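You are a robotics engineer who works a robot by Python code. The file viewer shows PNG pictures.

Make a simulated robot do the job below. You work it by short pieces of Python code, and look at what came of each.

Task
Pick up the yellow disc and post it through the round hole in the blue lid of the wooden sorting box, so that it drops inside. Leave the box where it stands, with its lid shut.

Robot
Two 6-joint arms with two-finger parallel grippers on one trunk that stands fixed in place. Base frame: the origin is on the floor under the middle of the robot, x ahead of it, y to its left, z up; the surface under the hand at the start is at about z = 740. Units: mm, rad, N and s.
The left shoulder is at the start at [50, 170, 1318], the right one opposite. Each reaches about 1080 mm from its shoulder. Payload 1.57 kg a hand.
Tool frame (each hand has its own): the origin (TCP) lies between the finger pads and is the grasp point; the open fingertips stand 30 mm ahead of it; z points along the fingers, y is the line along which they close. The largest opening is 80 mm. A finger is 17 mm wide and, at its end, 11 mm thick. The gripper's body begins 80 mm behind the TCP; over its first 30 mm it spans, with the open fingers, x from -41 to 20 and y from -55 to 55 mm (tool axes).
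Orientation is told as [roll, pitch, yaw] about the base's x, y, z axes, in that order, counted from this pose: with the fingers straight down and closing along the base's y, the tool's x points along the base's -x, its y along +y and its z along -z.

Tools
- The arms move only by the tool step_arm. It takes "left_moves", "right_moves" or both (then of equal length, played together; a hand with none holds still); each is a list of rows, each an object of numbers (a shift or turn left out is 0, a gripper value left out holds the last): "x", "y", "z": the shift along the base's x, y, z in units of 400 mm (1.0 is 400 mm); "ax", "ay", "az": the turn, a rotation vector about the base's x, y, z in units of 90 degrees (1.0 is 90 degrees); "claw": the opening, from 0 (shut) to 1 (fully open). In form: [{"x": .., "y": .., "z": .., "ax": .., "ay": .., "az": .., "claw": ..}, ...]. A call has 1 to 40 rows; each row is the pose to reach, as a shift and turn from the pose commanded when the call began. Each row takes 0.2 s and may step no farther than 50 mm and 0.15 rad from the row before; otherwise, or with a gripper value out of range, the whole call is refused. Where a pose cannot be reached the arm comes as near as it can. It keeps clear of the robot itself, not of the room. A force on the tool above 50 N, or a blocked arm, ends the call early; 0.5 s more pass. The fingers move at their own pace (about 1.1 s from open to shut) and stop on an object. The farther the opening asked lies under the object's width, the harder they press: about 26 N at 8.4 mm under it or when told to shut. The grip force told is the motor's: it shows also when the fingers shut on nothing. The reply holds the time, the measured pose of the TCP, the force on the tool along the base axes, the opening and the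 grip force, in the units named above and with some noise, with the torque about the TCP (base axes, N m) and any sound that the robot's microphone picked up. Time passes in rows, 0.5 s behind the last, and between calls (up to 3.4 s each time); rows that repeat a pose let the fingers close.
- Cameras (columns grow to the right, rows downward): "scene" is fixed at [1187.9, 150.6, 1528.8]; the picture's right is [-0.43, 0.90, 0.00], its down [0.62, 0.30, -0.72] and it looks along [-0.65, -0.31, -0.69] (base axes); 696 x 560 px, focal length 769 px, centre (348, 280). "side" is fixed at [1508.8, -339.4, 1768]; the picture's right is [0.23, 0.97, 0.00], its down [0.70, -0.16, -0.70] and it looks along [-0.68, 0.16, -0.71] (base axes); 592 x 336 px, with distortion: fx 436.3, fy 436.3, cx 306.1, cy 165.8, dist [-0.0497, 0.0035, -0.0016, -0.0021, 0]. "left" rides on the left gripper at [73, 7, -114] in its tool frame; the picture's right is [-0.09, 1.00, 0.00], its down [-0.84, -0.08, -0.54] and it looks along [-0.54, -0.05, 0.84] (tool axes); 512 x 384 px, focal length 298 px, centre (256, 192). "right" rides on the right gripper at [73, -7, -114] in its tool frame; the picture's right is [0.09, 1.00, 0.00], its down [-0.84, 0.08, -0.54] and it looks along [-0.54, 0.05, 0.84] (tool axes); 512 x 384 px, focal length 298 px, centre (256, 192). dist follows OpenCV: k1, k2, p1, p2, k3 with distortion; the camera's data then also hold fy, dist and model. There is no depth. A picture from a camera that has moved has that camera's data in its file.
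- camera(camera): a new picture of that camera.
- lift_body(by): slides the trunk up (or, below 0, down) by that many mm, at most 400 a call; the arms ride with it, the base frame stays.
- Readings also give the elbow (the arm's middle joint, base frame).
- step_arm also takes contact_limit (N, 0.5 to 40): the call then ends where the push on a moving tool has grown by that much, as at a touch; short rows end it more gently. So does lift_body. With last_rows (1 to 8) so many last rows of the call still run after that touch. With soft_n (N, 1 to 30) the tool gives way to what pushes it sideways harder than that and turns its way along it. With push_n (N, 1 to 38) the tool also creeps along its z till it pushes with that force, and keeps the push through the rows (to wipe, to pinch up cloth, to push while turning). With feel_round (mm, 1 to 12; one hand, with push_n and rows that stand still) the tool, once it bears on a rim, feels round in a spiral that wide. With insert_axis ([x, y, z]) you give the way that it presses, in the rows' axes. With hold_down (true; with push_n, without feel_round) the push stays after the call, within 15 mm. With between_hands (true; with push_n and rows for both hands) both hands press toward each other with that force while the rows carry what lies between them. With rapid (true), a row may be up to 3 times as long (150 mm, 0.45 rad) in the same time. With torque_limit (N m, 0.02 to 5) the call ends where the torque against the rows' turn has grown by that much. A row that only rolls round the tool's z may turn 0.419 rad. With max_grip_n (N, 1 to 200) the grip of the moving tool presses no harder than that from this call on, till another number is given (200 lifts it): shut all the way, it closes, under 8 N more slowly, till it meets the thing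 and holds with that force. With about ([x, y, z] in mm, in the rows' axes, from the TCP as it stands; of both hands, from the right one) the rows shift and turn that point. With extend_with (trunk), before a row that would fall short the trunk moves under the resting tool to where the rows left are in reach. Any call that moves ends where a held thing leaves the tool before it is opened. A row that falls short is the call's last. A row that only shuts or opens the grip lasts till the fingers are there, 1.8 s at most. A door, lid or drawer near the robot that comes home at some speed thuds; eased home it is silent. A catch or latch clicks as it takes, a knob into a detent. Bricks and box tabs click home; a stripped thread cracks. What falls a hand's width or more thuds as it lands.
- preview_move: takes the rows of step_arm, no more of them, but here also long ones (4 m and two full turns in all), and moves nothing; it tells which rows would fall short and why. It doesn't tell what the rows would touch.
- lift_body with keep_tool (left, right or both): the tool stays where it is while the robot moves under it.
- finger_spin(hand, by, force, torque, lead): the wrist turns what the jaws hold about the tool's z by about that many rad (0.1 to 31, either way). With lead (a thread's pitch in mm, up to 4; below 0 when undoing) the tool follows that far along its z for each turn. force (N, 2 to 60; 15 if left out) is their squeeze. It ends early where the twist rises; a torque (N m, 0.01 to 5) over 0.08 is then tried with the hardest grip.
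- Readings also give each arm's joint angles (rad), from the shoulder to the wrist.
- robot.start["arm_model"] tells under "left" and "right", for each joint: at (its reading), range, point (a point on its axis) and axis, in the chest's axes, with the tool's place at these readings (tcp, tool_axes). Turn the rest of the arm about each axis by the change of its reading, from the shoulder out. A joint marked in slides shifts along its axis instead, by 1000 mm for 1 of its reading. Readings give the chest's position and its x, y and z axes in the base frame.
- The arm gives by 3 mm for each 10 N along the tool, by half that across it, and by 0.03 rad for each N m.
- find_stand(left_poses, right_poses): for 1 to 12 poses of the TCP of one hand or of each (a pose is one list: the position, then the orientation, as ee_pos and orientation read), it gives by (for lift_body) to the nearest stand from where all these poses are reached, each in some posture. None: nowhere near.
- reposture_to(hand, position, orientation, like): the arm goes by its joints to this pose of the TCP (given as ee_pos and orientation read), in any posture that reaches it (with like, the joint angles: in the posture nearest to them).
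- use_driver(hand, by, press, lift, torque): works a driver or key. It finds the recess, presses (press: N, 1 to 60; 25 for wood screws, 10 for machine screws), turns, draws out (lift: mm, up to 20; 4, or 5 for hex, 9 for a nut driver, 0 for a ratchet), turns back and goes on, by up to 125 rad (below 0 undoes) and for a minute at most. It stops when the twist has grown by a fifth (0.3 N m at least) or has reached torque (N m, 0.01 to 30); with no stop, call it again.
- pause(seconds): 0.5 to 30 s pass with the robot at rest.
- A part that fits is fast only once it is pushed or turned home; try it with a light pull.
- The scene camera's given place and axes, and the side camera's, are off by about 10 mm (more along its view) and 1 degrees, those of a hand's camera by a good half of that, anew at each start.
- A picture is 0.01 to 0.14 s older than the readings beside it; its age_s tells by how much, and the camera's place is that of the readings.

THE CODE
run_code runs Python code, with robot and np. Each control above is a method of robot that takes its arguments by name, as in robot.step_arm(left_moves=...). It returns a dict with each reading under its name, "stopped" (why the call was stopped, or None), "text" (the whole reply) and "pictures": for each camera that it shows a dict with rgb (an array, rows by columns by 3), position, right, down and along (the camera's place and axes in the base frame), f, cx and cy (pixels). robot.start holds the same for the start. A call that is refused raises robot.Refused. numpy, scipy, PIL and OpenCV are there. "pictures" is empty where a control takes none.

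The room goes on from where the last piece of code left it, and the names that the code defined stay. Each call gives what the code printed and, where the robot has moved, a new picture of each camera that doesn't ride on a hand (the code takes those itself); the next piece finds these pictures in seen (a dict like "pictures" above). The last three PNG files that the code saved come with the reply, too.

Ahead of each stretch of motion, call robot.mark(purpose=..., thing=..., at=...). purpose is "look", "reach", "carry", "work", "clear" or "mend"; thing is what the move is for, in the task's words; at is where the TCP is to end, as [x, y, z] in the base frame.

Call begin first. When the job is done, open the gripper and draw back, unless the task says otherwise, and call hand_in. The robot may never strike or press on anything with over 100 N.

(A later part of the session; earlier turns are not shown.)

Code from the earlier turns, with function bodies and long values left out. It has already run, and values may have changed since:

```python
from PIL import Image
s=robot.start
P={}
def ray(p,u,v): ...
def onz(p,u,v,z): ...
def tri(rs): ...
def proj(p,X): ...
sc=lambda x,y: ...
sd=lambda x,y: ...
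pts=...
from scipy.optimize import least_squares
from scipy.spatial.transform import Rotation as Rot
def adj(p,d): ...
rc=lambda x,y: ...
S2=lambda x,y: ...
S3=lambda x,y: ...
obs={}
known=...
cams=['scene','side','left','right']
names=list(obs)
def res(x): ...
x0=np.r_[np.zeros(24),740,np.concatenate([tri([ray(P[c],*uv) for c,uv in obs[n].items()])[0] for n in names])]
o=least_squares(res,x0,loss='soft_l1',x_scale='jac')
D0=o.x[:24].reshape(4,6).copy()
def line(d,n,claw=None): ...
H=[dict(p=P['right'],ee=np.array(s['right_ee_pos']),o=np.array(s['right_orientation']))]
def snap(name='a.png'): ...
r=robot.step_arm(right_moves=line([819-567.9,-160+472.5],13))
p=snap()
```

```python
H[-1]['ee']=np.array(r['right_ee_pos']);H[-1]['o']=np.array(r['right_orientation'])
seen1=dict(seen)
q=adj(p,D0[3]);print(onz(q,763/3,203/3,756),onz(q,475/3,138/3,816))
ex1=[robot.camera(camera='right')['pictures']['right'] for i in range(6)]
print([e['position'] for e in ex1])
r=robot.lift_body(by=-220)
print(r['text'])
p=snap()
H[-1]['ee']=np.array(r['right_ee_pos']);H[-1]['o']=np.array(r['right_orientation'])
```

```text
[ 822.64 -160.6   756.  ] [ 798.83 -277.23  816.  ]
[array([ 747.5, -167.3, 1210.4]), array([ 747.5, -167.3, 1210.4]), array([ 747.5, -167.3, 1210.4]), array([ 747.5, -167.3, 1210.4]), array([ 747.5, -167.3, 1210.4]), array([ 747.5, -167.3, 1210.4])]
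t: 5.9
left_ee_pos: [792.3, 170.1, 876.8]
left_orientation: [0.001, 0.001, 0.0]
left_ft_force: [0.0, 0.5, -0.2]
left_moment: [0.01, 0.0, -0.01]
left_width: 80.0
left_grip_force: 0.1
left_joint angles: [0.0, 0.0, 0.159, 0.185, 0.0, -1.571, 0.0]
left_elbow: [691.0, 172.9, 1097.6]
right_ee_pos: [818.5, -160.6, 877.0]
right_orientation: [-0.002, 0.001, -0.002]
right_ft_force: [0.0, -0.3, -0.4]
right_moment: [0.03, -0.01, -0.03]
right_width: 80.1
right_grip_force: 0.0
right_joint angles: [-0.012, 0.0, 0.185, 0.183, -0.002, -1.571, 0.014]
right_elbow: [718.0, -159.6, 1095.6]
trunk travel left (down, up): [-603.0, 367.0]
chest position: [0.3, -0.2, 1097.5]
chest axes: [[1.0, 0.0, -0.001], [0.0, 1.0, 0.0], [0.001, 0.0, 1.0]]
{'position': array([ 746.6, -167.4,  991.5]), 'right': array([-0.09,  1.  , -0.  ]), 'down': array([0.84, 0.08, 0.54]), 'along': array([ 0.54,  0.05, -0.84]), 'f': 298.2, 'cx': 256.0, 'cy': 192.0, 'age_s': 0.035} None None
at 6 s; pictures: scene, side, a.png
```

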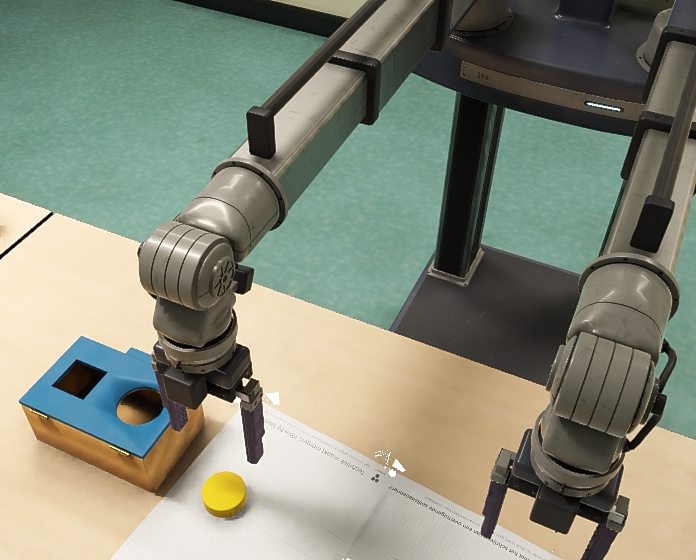

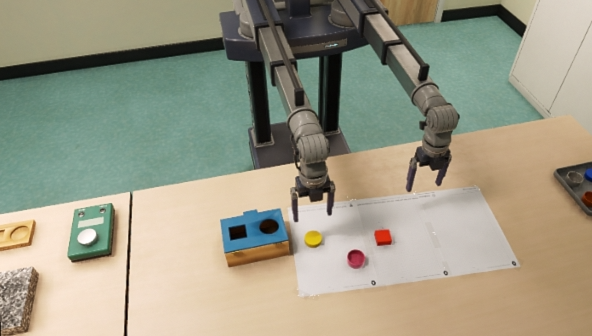

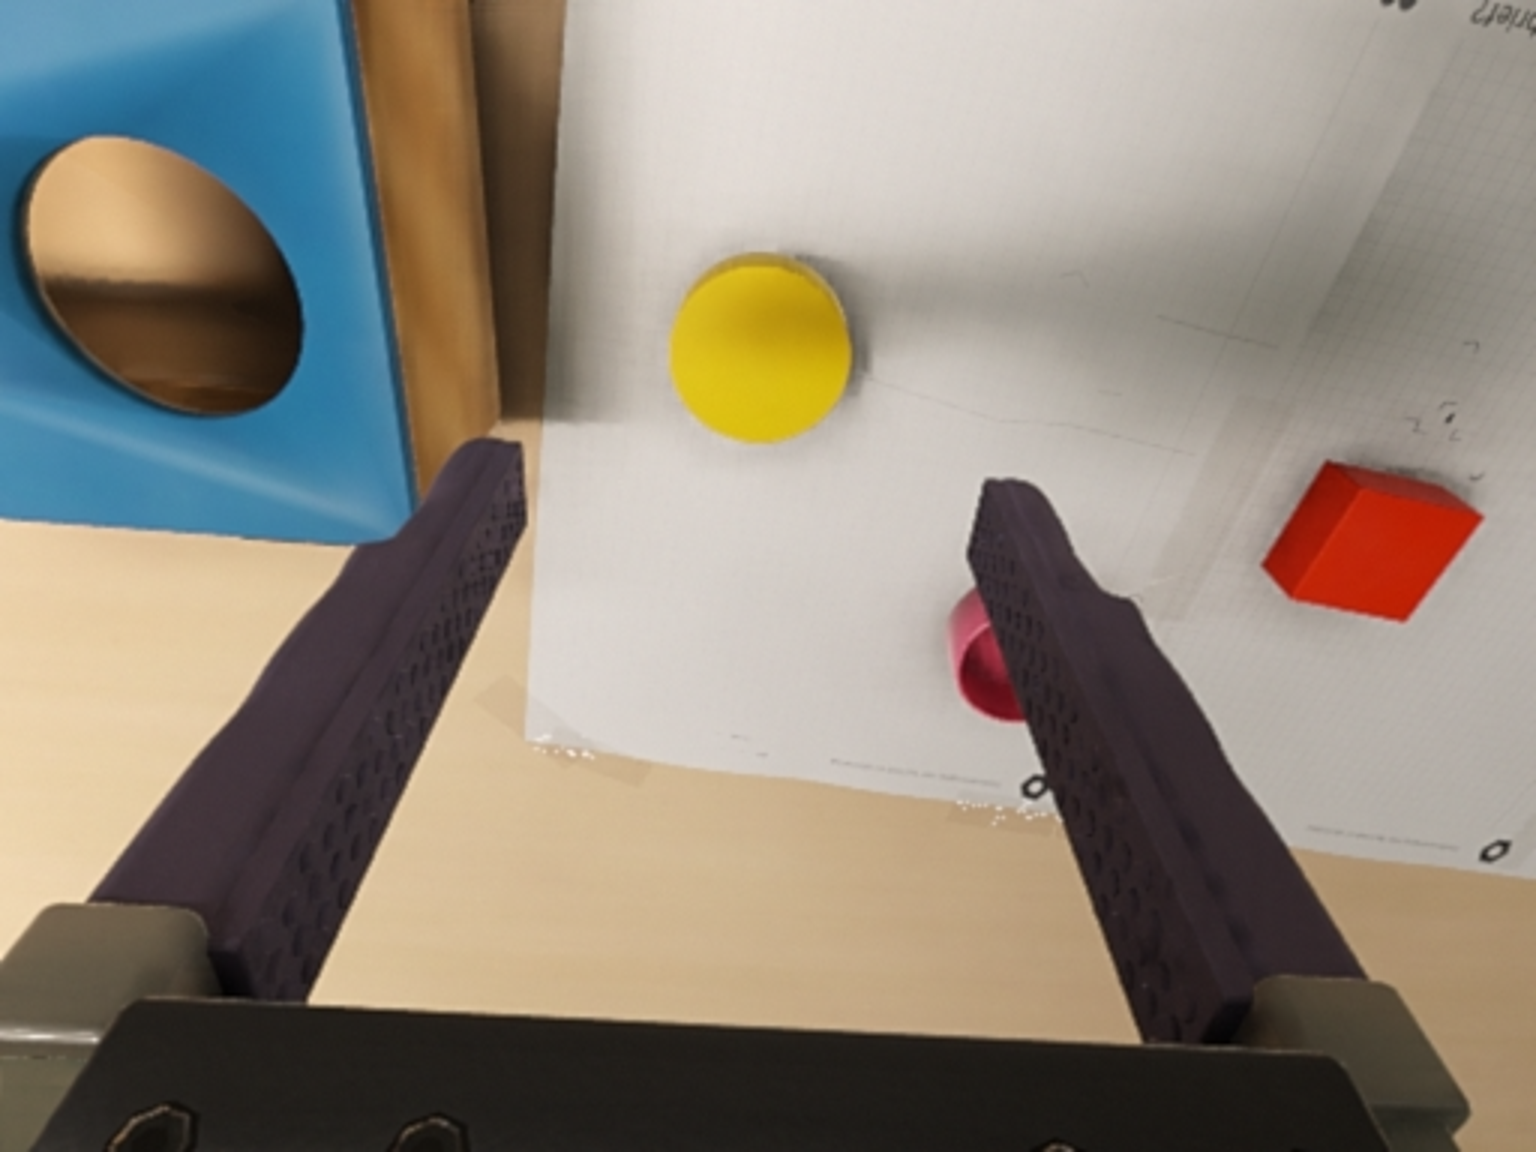

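```python
seen2=dict(seen)
def avg(c,n=6):
    ps=[robot.camera(camera=c)['pictures'][c] for i in range(n)]
    q=dict(ps[0]);q['rgb']=np.mean([e['rgb'] for e in ps],0).round().astype(np.uint8);return q
R2=avg('right');L2=avg('left');SC2=avg('scene')
R1=dict(ex1[0]);R1['rgb']=np.mean([e['rgb'] for e in ex1],0).round().astype(np.uint8)
V=dict(P);V['r1']=R1;V['r2']=R2
for n,a,b in [('disc',(763,203),(761,354)),('c3',(583,288),None),('c4',(183,253),None),('b3',(610,248),(499,419)),
 ('sq1',(184,51),None),('sq3',(325,187),None),('o2',(1251,568),(1494,850)),('cube',(1133,329),None),('cup',(929,407),None)]:
    obs[n]['r1']=S3(*a)
    if b:obs[n]['r2']=S3(*b)
obs['o1']={'side':S3(1120,848),'r1':S3(941,515),'r2':S3(1034,786),'right':rc(786,693)}
obs['pc2']={'r1':S3(612,478),'r2':S3(526,739)}
obs['k1']={'r1':S3(1185,305),'r2':S3(1483,517),'right':rc(1225,502)}
obs['k2']={'r1':S3(1151,377),'r2':S3(1405,622),'right':rc(1168,570)}
obs['k3']={'r1':S3(1101,277),'r2':S3(1327,461),'right':rc(1110,456)}
obs['k4']={'r1':S3(1071,347),'r2':S3(1262,565),'right':rc(1055,522)}
obs['dot']={'r1':S3(1169,247),'r2':S3(1450,418),'left':S3(530,261)}
e1=H[1]['ee'];e2=H[2]['ee']
known['a1']=(e1+[0,-45,-30],{'scene':(145,277),'side':(293.5,161.5)})
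known['a2']=(e1+[0,45,-30],{'scene':(237.5,311),'side':(333,155.5)})
known['a3']=(e2+[0,45,-30],{'scene':(254,460),'side':(329.5,213.5)})
known['a4']=(e2+[0,-45,-30],{'scene':(179.5,427),'side':(296.5,220)})
# fingertip corners relative to nominal camera
e2c=R2['position']+np.array([73,7,-114])
print(e2,e2c)
tips=[([-8.5,-40,-30],(521,443)),([8.5,-40,-30],(527,522)),([-8.5,40,-30],(985,480)),([8.5,40,-30],(968,555))]
for t,uv in tips:print(proj(R2,e2+t)*3,uv)
names=list(obs)
def mk(x):
    C={c:adj(V[c],x[6*i:6*i+6]) for i,c in enumerate(cams[:3])}
    for j,c in enumerate(['right','r1','r2']):C[c]=adj(V[c],x[18:24]+x[25+6*j:31+6*j])
    return C
def res(x,wt=1):
    C=mk(x);r=[]
    for i,c in enumerate(cams):
        k=1 if i<2 else .55
        r+=list(x[6*i:6*i+3]/(8*k))+list(x[6*i+3:6*i+6]/(0.013*k))
    for j in range(3): r+=list(x[25+6*j:31+6*j]/np.array([.5,.5,.5,.0015,.0015,.0015]))
    X=x[43:].reshape(-1,3)
    r.append((x[24]-740)/5)
    for n,p in zip(names,X):
        for c,uv in obs[n].items(): r+=list((proj(C[c],p)-uv)/0.5)
        if n in('logo','o2','pc','tc','b3','b4','o1','pc2','dot','k3','k4'): r.append((p[2]-x[24])/0.7)
    for n,(p,o) in known.items():
        for c,uv in o.items(): r+=list((proj(C[c],p)-uv)/1.5)
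    for t,uv in tips:r+=list(wt*(proj(C['r2'],e2+t)-np.array(uv)/3)/1.5)
    return np.array(r)
x0=np.r_[D0.ravel(),741,np.zeros(18),np.concatenate([tri([ray(V[c],*uv) for c,uv in obs[n].items()])[0] for n in names])]
for wt in(0,1):
    o=least_squares(res,x0,loss='soft_l1',x_scale='jac',args=(wt,))
    print(o.cost,o.x[24]);print(o.x[:24].reshape(4,6)*[1,1,1,57.3,57.3,57.3])
    for n,p in list(zip(names,o.x[43:].reshape(-1,3)))[:8]:print(n,p)
    C=mk(o.x)
    for t,uv in tips:print(proj(C['r2'],e2+t)*3,uv)
X1=o.x.copy()
Image.fromarray(R2['rgb']).crop((0,20,360,220)).resize((1800,1000),Image.BICUBIC).save('a.png')
Image.fromarray(SC2['rgb']).crop((190,460,260,530)).resize((980,980),Image.BICUBIC).save('b.png')
Image.fromarray(L2['rgb']).resize((1024,768),Image.BICUBIC).save('c.png')
```

```text
[ 818.5 -160.6  877. ] [ 819.6 -160.4  877.5]
[543.33 415.25] (521, 443)
[547.36 502.28] (527, 522)
[999.97 454.64] (985, 480)
[978.88 537.48] (968, 555)
125.81168456379993 740.894776940987
[[-8.92 -9.95 -4.13  1.38  0.14 -0.51]
 [ 0.56  4.38 -0.22 -0.46  0.25 -0.06]
 [ 5.01 -1.98 -4.4  -0.    0.08  0.72]
 [-6.39  2.26 -0.53  0.11  0.34 -0.14]]
disc [ 819.01 -160.08  754.75]
hole [ 796.48 -277.15  815.39]
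c1 [ 741.07 -404.02  815.36]
c2 [ 741.22 -235.9   815.37]
c3 [ 850.19 -235.22  814.85]
c4 [ 850.16 -403.75  815.23]
b3 [ 849.58 -235.25  741.58]
b4 [ 850.05 -401.7   740.82]
[531.39 455.98] (521, 443)
[536.19 539.54] (527, 522)
[980.26 492.03] (985, 480)
[960.96 571.76] (968, 555)
131.22793332191742 742.1795381287362
[[-10.23  -9.4   -2.49   1.37  -0.06  -0.47]
 [  0.21   4.6    0.62  -0.45   0.18  -0.08]
 [  7.06  -1.97  -3.95  -0.01   0.05   0.7 ]
 [ -3.92   2.85   0.15   0.12   0.37  -0.16]]
disc [ 821.03 -159.57  756.2 ]
hole [ 798.15 -276.63  816.43]
c1 [ 743.04 -403.27  816.54]
c2 [ 743.2  -235.33  816.6 ]
c3 [ 851.98 -234.6   816.37]
c4 [ 851.94 -403.02  816.56]
b3 [ 851.52 -234.56  742.98]
b4 [ 851.97 -401.09  742.12]
[528.31 441.64] (521, 443)
[533.3  526.41] (527, 522)
[979.4  478.12] (985, 480)
[960.08 558.98] (968, 555)
at 6 s; pictures: a.png, b.png, c.png
```

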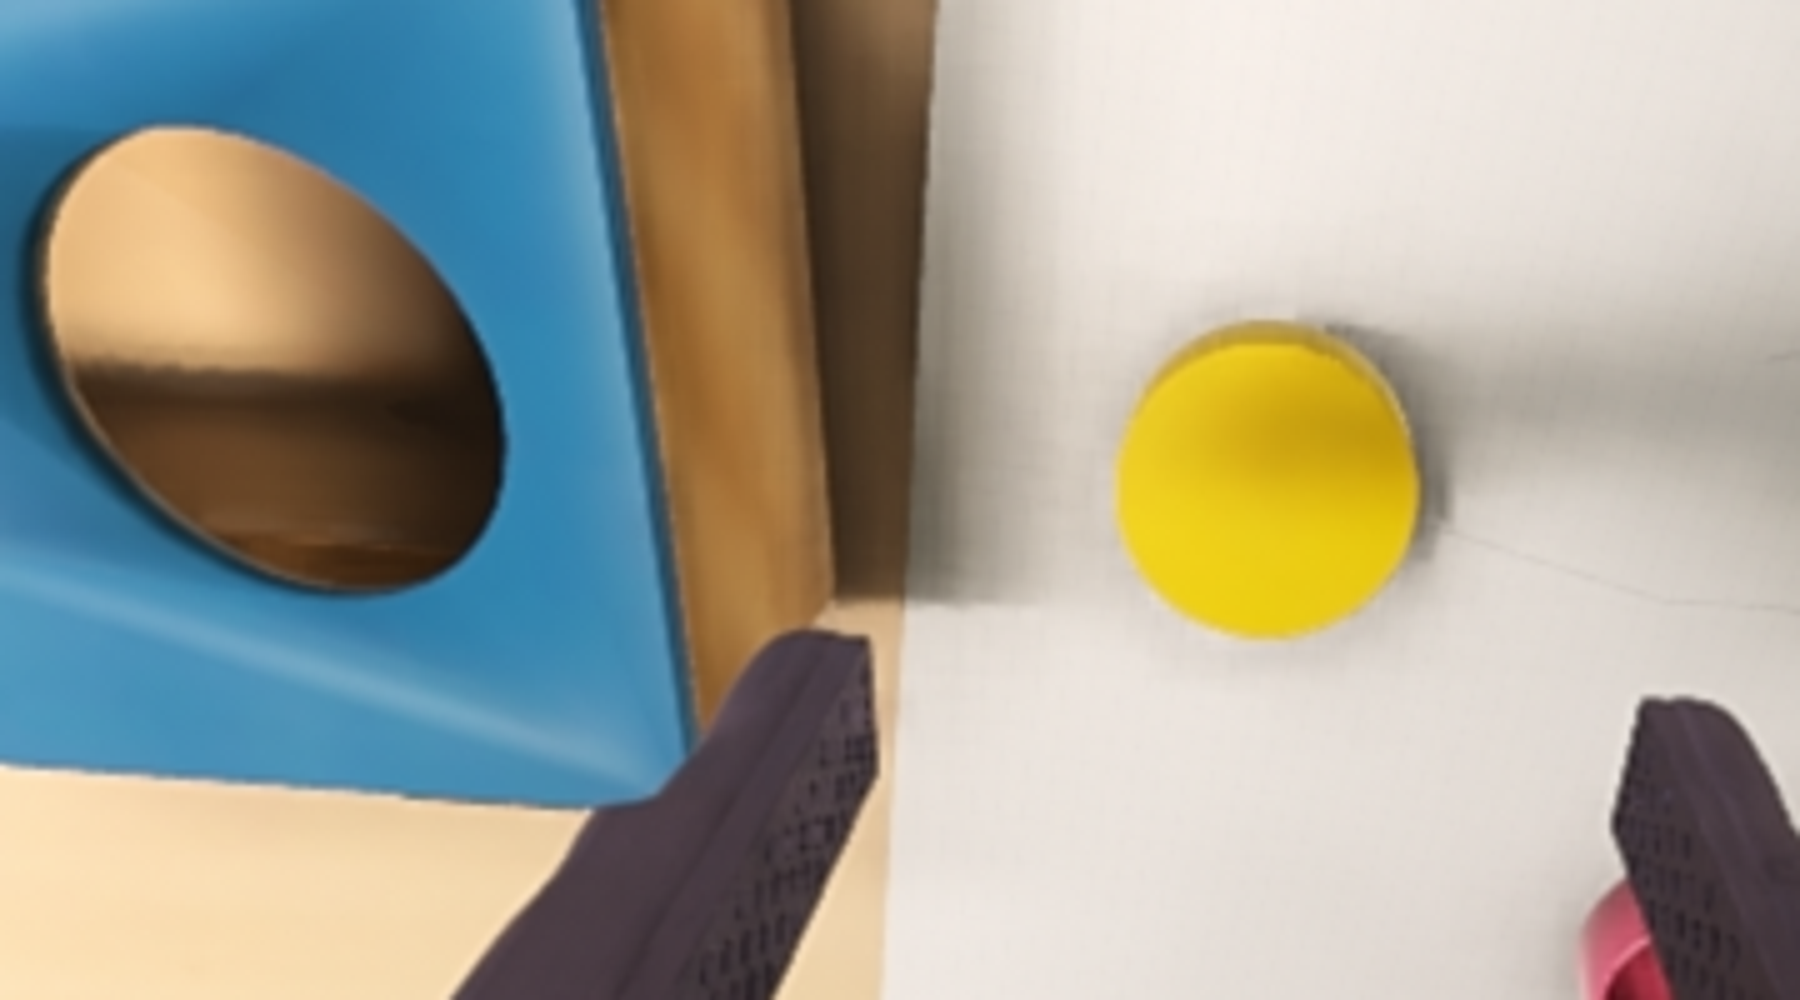

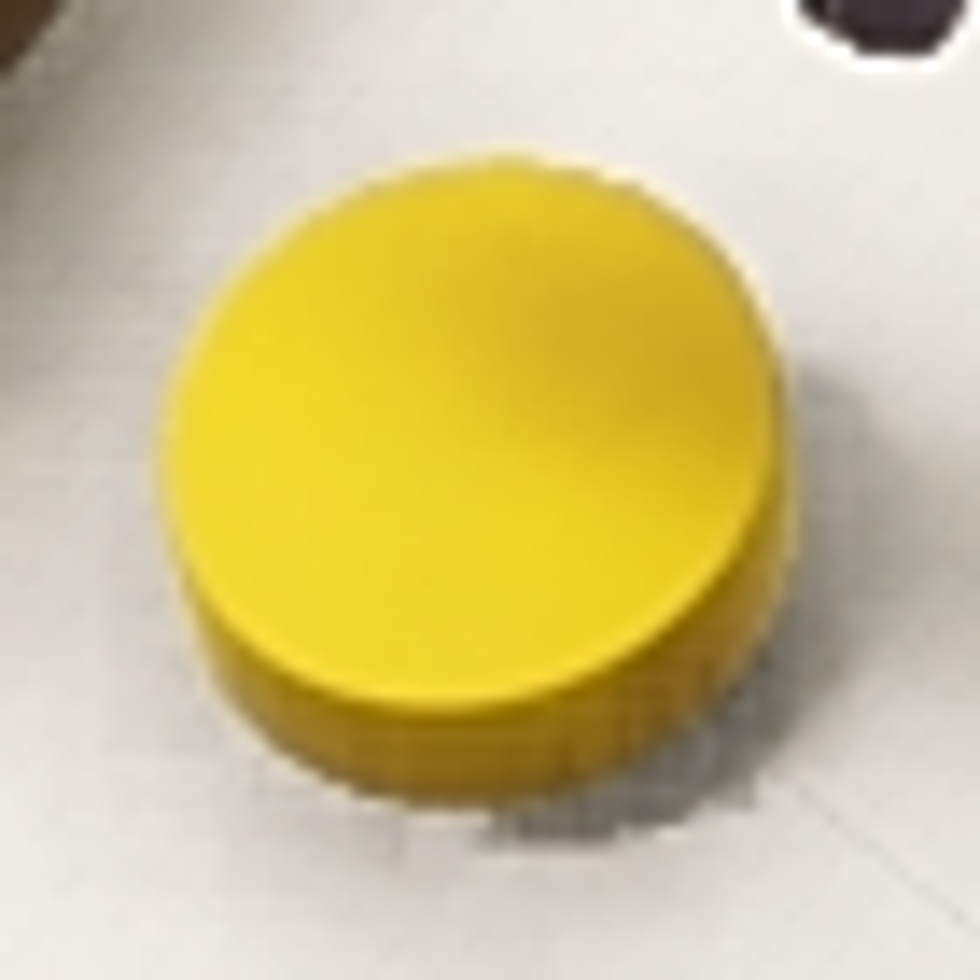

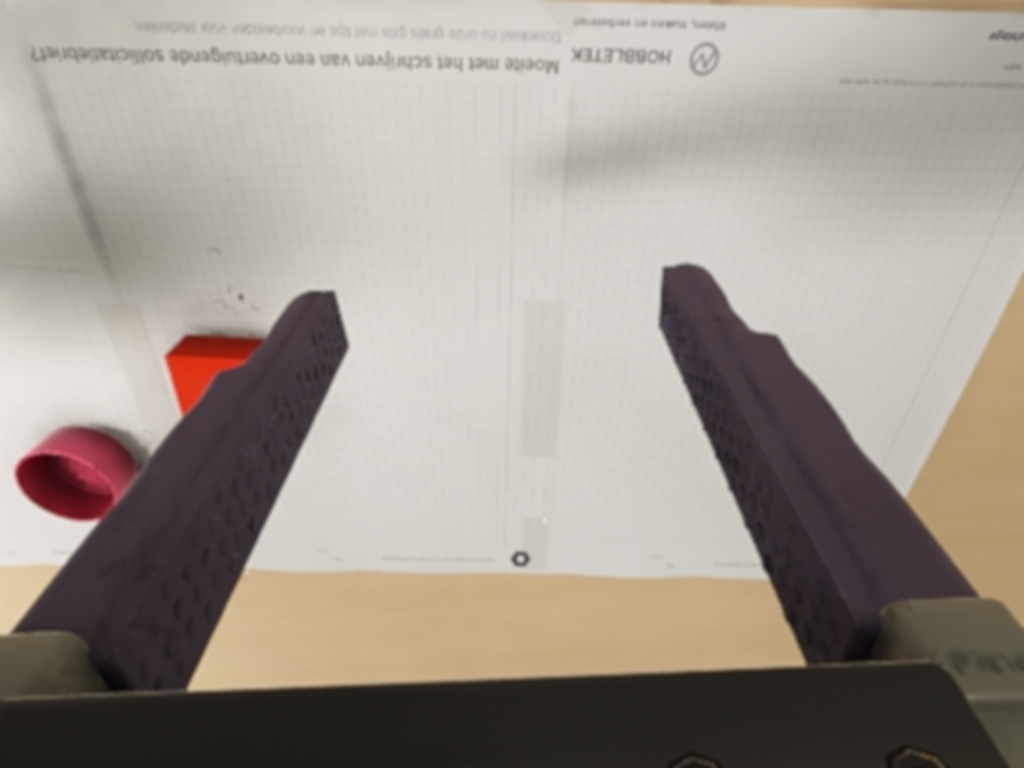

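```python
def circ(p,uvs,z):
    X=np.array([onz(p,u,v,z)[:2] for u,v in uvs])
    o=least_squares(lambda c:np.linalg.norm(X-c[:2],axis=1)-c[2],np.r_[X.mean(0),25],loss='soft_l1',f_scale=.3)
    return o.x,float(np.std(o.fun))
A=lambda l:[(x/5,20+y/5) for x,y in l]
B=lambda l:[(190+x/14,460+y/14) for x,y in l]
dt=A([(1117,490),(1268,343),(1418,495),(1268,638),(1160,595),(1375,595),(1163,385),(1372,386)])
ht=A([(185,126),(300,158),(400,238),(470,335),(505,445),(480,540),(375,597),(250,580),(150,515),(65,405),(22,275),(75,158)])
print('disc r2',circ(C['r2'],dt,756.2));print('hole r2',circ(C['r2'],ht,816.4))
print('hole r1',circ(C['r1'],[S3(*a) for a in [(465,65),(408,125),(543,150),(487,210),(520,92),(430,180),(425,80),(528,193)]],816.4))
st=B([(162,460),(500,158),(778,400),(440,710),(270,260),(700,230),(680,610),(240,630)])
print('disc scene',circ(C['scene'],st,756.2))
c,_=circ(C['scene'],st,756.2)
for z in (738,740,742,744):
    print(z,[round(np.linalg.norm(onz(C['scene'],u,v,z)[:2]-c[:2]),1) for u,v in B([(460,808),(280,745),(680,722)])])
print('hole scene',circ(C['scene'],[sc(*a) for a in [(580,455),(730,334),(826,410),(675,526),(620,375),(790,485),(605,505),(800,356)]],816.4))
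```

```text
disc r2 (array([ 822.59, -159.38,   24.41]), 0.08113731246537041)
hole r2 (array([ 798.6 , -276.64,   26.25]), 0.6249942352925035)
hole r1 (array([ 797.53, -275.91,   26.29]), 0.21710615919310386)
disc scene (array([ 820.89, -160.28,   24.28]), 0.3711378725747758)
738 [np.float64(23.1), np.float64(23.2), np.float64(22.7)]
740 [np.float64(24.2), np.float64(23.8), np.float64(23.7)]
742 [np.float64(25.3), np.float64(24.5), np.float64(24.6)]
744 [np.float64(26.3), np.float64(25.2), np.float64(25.6)]
hole scene (array([ 797.74, -276.7 ,   26.88]), 0.42959521354456326)
at 6 s; pictures: none, as the robot has not moved
```

```python
robot.mark(purpose='reach',thing='yellow disc',at=[822,-159.5,778.5])
r=robot.lift_body(by=-99)
print(r['text'])
e3=np.array(r['right_ee_pos'])
R3=avg('right');SC3=avg('scene')
print(R3['position']+[73,7,-114])
Image.fromarray(R3['rgb']).crop((140,80,370,250)).resize((1380,1020),Image.BICUBIC).save('a.png')
Image.fromarray(SC3['rgb']).crop((165,430,285,550)).resize((960,960),Image.BICUBIC).save('b.png')
```

```text
t: 7.6
left_ee_pos: [793.3, 169.8, 778.2]
left_orientation: [0.001, 0.001, 0.0]
left_ft_force: [0.7, 0.4, 0.6]
left_moment: [-0.04, -0.03, 0.05]
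left_width: 80.0
left_grip_force: 0.1
left_joint angles: [0.0, 0.0, 0.159, 0.185, 0.0, -1.571, 0.0]
left_elbow: [691.7, 171.0, 1001.5]
right_ee_pos: [819.1, -160.4, 778.5]
right_orientation: [-0.002, 0.001, -0.002]
right_ft_force: [-0.1, 0.0, 0.9]
right_moment: [0.03, 0.0, 0.0]
right_width: 80.1
right_grip_force: 0.0
right_joint angles: [-0.012, 0.0, 0.185, 0.185, -0.002, -1.571, 0.014]
right_elbow: [716.8, -161.7, 999.6]
trunk travel left (down, up): [-504.0, 466.0]
chest position: [2.0, 0.1, 999.5]
chest axes: [[1.0, 0.0, -0.0009], [0.0, 1.0, 0.0], [0.0009, 0.0, 1.0]]
[ 818.6 -159.8  779.8]
at 8 s; pictures: scene, side, a.png, b.png
```

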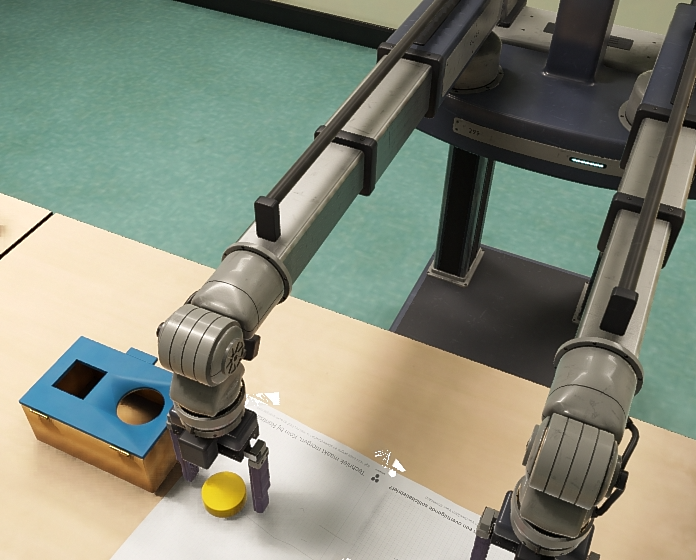

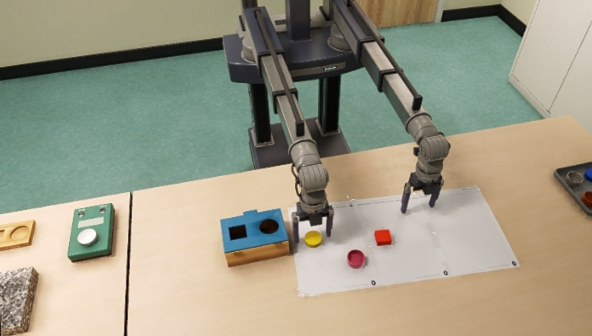

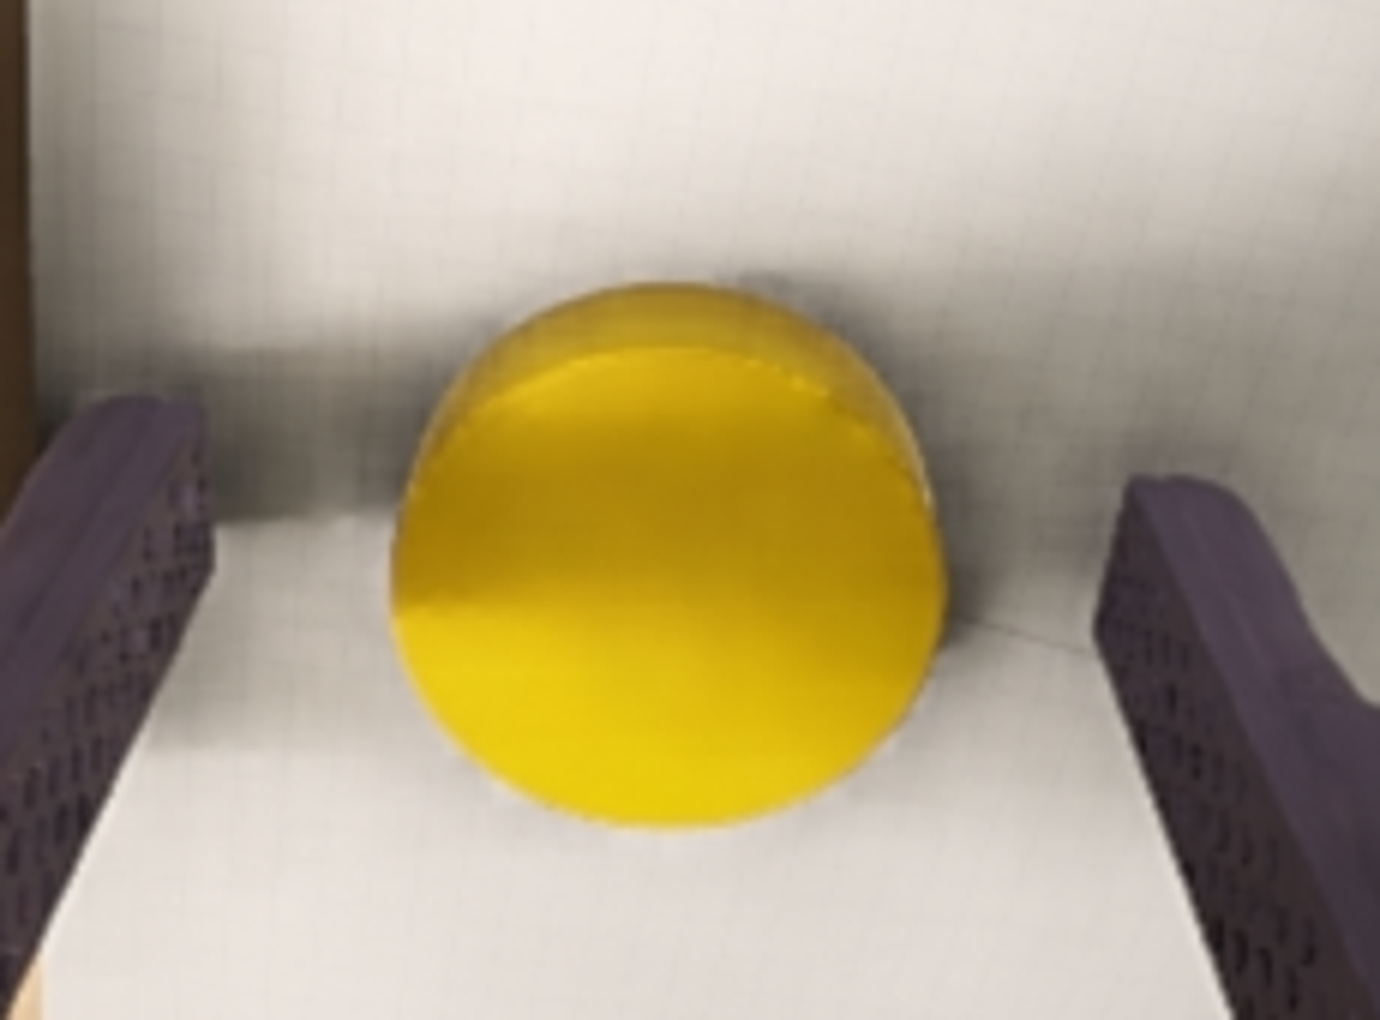

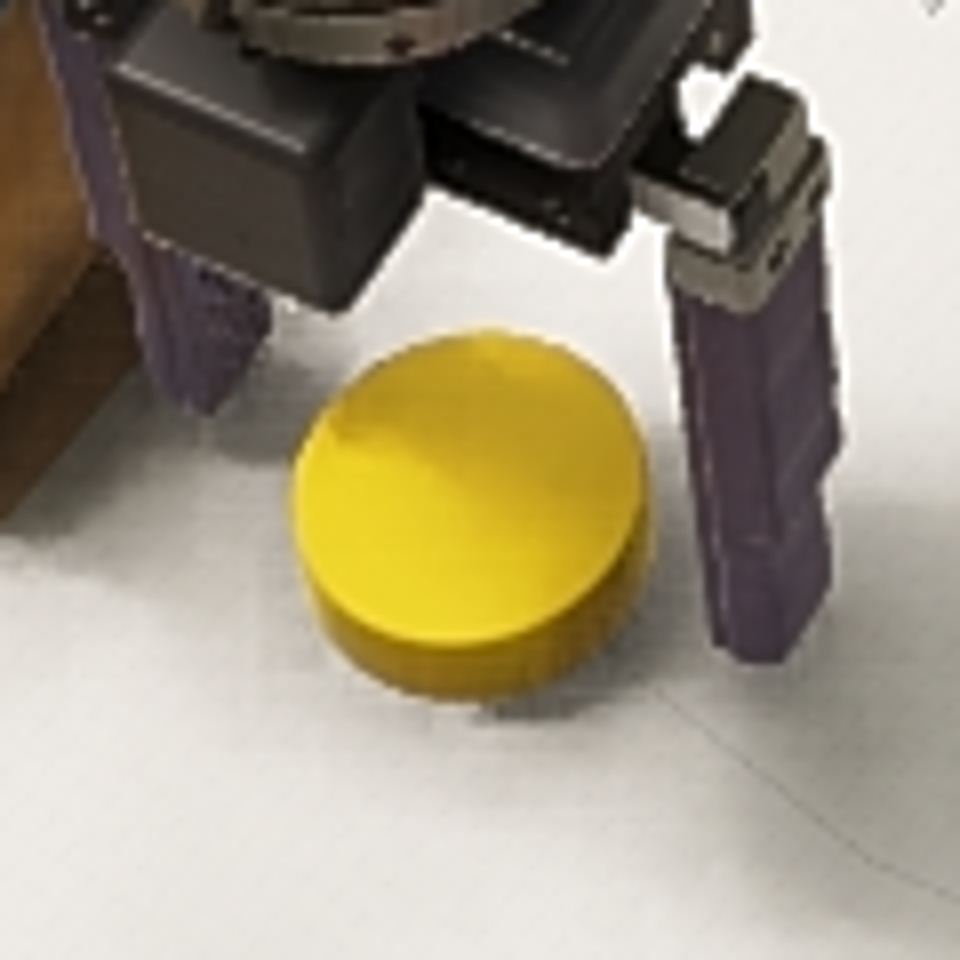

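```python
off=X1[18:24]
c3=adj(R3,off)
A3=lambda l:[(140+x/6,80+y/6) for x,y in l]
B3=lambda l:[(165+x/8,430+y/8) for x,y in l]
for a,b in zip(A3([(1093,630),(216,568),(205,403)]),B3([(712,648),(212,415),(274,328)])):
    print(tri([ray(c3,*a),ray(C['scene'],*b)]))
d3=A3([(390,580),(660,346),(947,590),(670,830),(480,410),(850,410),(480,772),(870,760)])
for z in(754,756,758):print(z,circ(c3,d3,z),circ(C['scene'],st,z))
```

```text
(array([ 824.98, -119.27,  749.84]), [0.3, 0.3])
(array([ 824.86, -200.68,  750.97]), [0.2, 0.2])
(array([ 808.82, -200.87,  750.26]), [0.1, 0.1])
754 (array([ 823.8 , -159.15,   25.25]), 0.18640417873317294) (array([ 819.87, -161.14,   24.35]), 0.37229480434724016)
756 (array([ 822.63, -159.22,   24.89]), 0.18372760370447858) (array([ 820.8 , -160.35,   24.28]), 0.37124302238349416)
758 (array([ 821.46, -159.29,   24.53]), 0.1810515895923579) (array([ 821.73, -159.57,   24.22]), 0.3701917208847036)
at 8 s; pictures: none, as the robot has not moved
```

```python
robot.mark(purpose='reach',thing='yellow disc',at=[823,-159.5,778.5])
a={'x':4/400,'y':0.6/400}
r=robot.step_arm(right_moves=[dict(a,claw=0.8),dict(a,claw=0.0),dict(a,claw=0.0)],max_grip_n=15)
print(r['text'])
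e4=np.array(r['right_ee_pos'])
R4=avg('right');SC4=avg('scene')
Image.fromarray(R4['rgb']).crop((140,80,370,250)).resize((1380,1020),Image.BICUBIC).save('a.png')
Image.fromarray(SC4['rgb']).crop((165,430,285,550)).resize((960,960),Image.BICUBIC).save('b.png')
```

```text
t: 10.4
left_ee_pos: [793.1, 169.9, 778.0]
left_orientation: [0.001, 0.001, 0.0]
left_ft_force: [0.1, 0.5, 0.3]
left_mean force: [-0.44, 0.49, -0.24]
left_moment: [0.01, -0.01, 0.03]
left_width: 80.0
left_grip_force: 0.2
left_joint angles: [0.0, 0.0, 0.159, 0.185, 0.0, -1.571, 0.0]
left_elbow: [691.7, 171.0, 1001.5]
right_ee_pos: [823.5, -159.1, 778.1]
right_orientation: [-0.003, 0.002, -0.001]
right_ft_force: [-0.9, -0.1, 4.7]
right_mean force: [-0.08, -0.49, 5.09]
right_moment: [-0.01, 0.03, 0.01]
right_width: 48.2
right_grip_force: 15.1
right_joint angles: [-0.014, 0.0, 0.187, 0.187, -0.002, -1.574, 0.016]
right_elbow: [721.0, -158.9, 1000.5]
right joints allow a turn about the tool's z of: [2.967, -2.967]
trunk travel left (down, up): [-504.0, 466.0]
chest position: [1.6, 0.2, 999.0]
chest axes: [[1.0, 0.0, -0.0005], [0.0, 1.0, -0.0001], [0.0005, 0.0001, 1.0]]
at 10 s; pictures: scene, side, a.png, b.png
```

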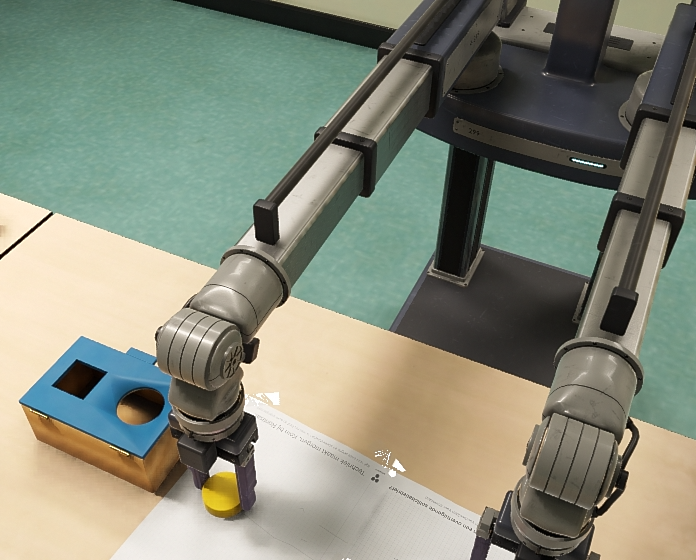

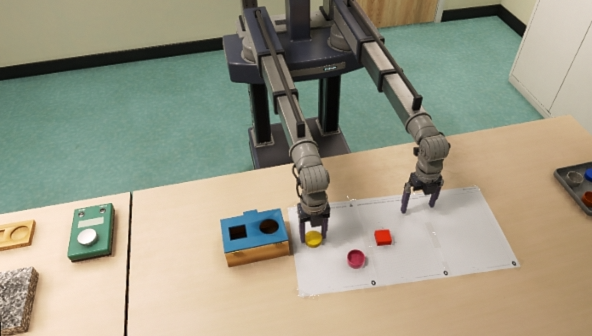

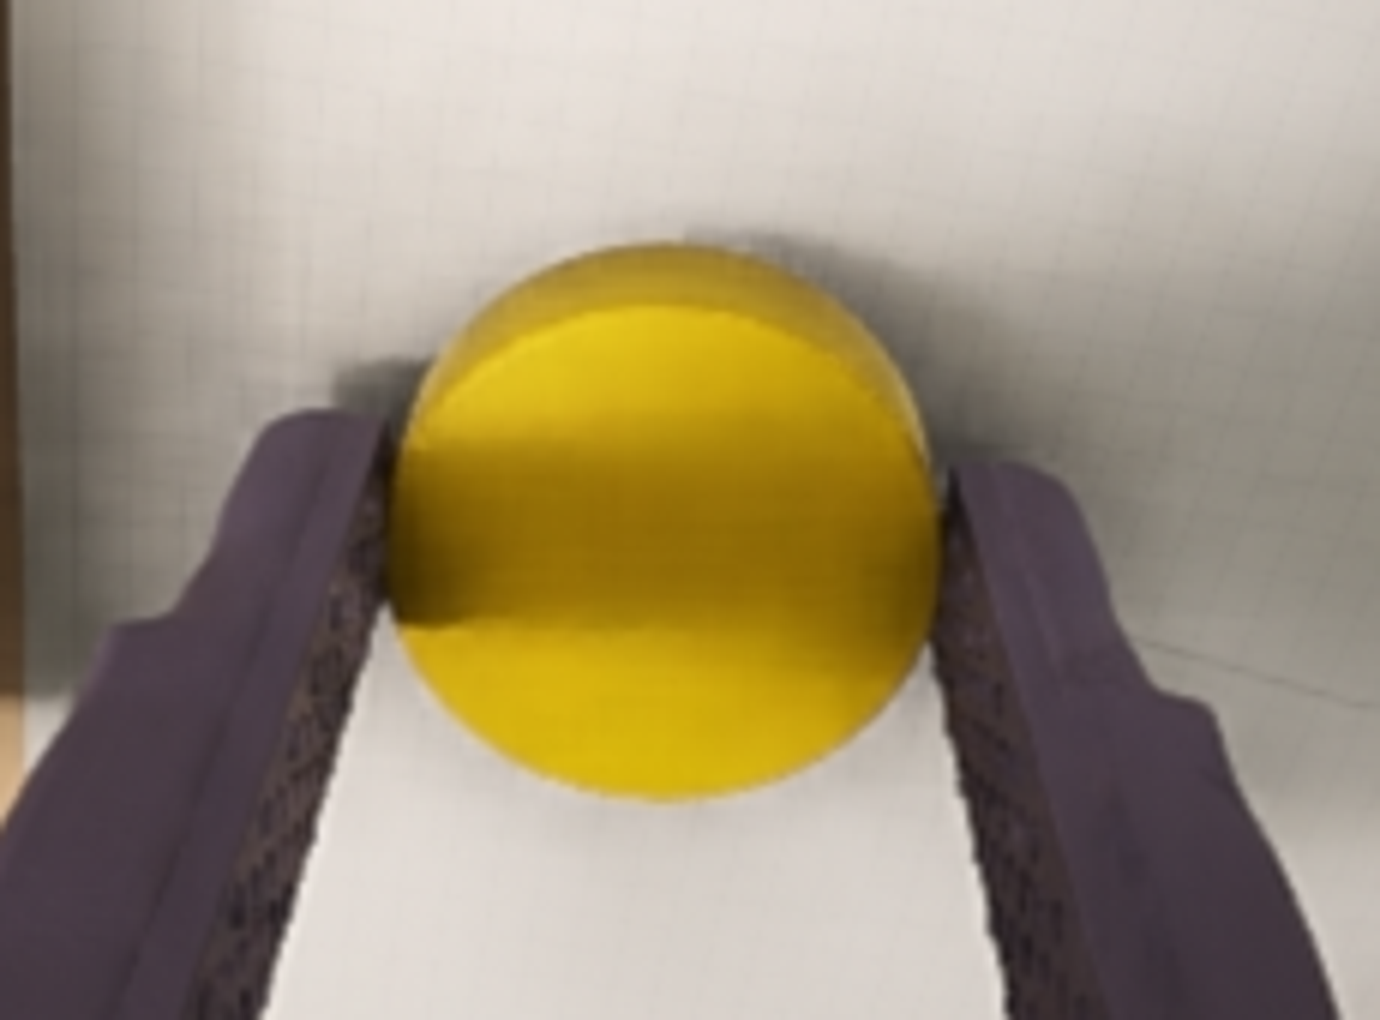

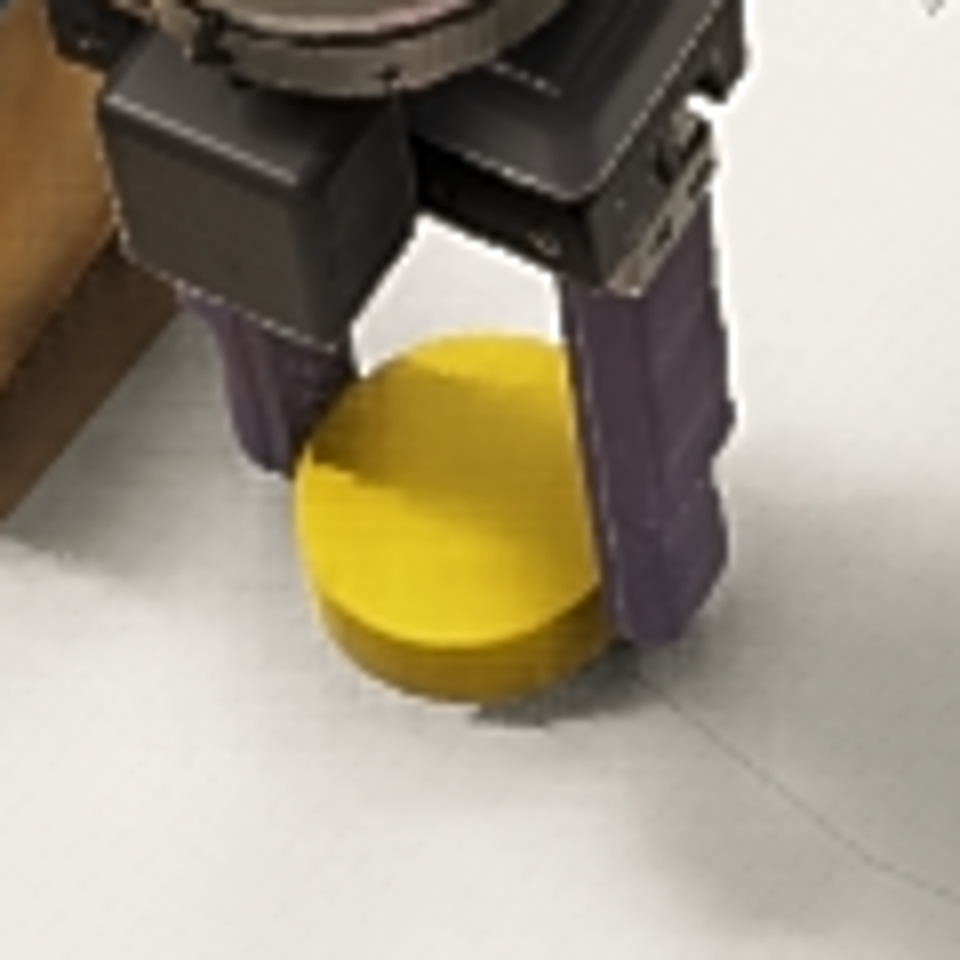

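```python
robot.mark(purpose='carry',thing='yellow disc',at=[799.5,-276.5,848])
r=robot.lift_body(by=100)
print(r['text'])
e5=np.array(r['right_ee_pos'])
R5=avg('right');SC5=avg('scene')
Image.fromarray(R5['rgb']).crop((0,20,360,220)).resize((1800,1000),Image.BICUBIC).save('c.png')
Image.fromarray(R5['rgb']).crop((140,80,370,250)).resize((1380,1020),Image.BICUBIC).save('a.png')
```

```text
t: 12.1
left_ee_pos: [793.5, 170.1, 876.8]
left_orientation: [0.001, 0.001, 0.0]
left_ft_force: [-0.9, -0.5, -0.2]
left_moment: [0.0, 0.0, -0.03]
left_width: 80.0
left_grip_force: 0.0
left_joint angles: [0.0, 0.0, 0.159, 0.185, 0.0, -1.571, 0.0]
left_elbow: [692.9, 167.9, 1099.3]
right_ee_pos: [823.1, -160.1, 877.6]
right_orientation: [-0.003, 0.004, -0.001]
right_ft_force: [0.2, 0.5, -0.4]
right_moment: [0.02, -0.03, 0.0]
right_width: 48.2
right_grip_force: 15.5
right_joint angles: [-0.014, 0.0, 0.187, 0.187, -0.002, -1.574, 0.016]
right_elbow: [721.6, -160.8, 1099.5]
trunk travel left (down, up): [-604.0, 366.0]
chest position: [1.0, -0.8, 1099.5]
chest axes: [[1.0, 0.0, -0.0011], [0.0, 1.0, 0.0], [0.0011, 0.0, 1.0]]
at 12 s; pictures: scene, side, c.png, a.png
```

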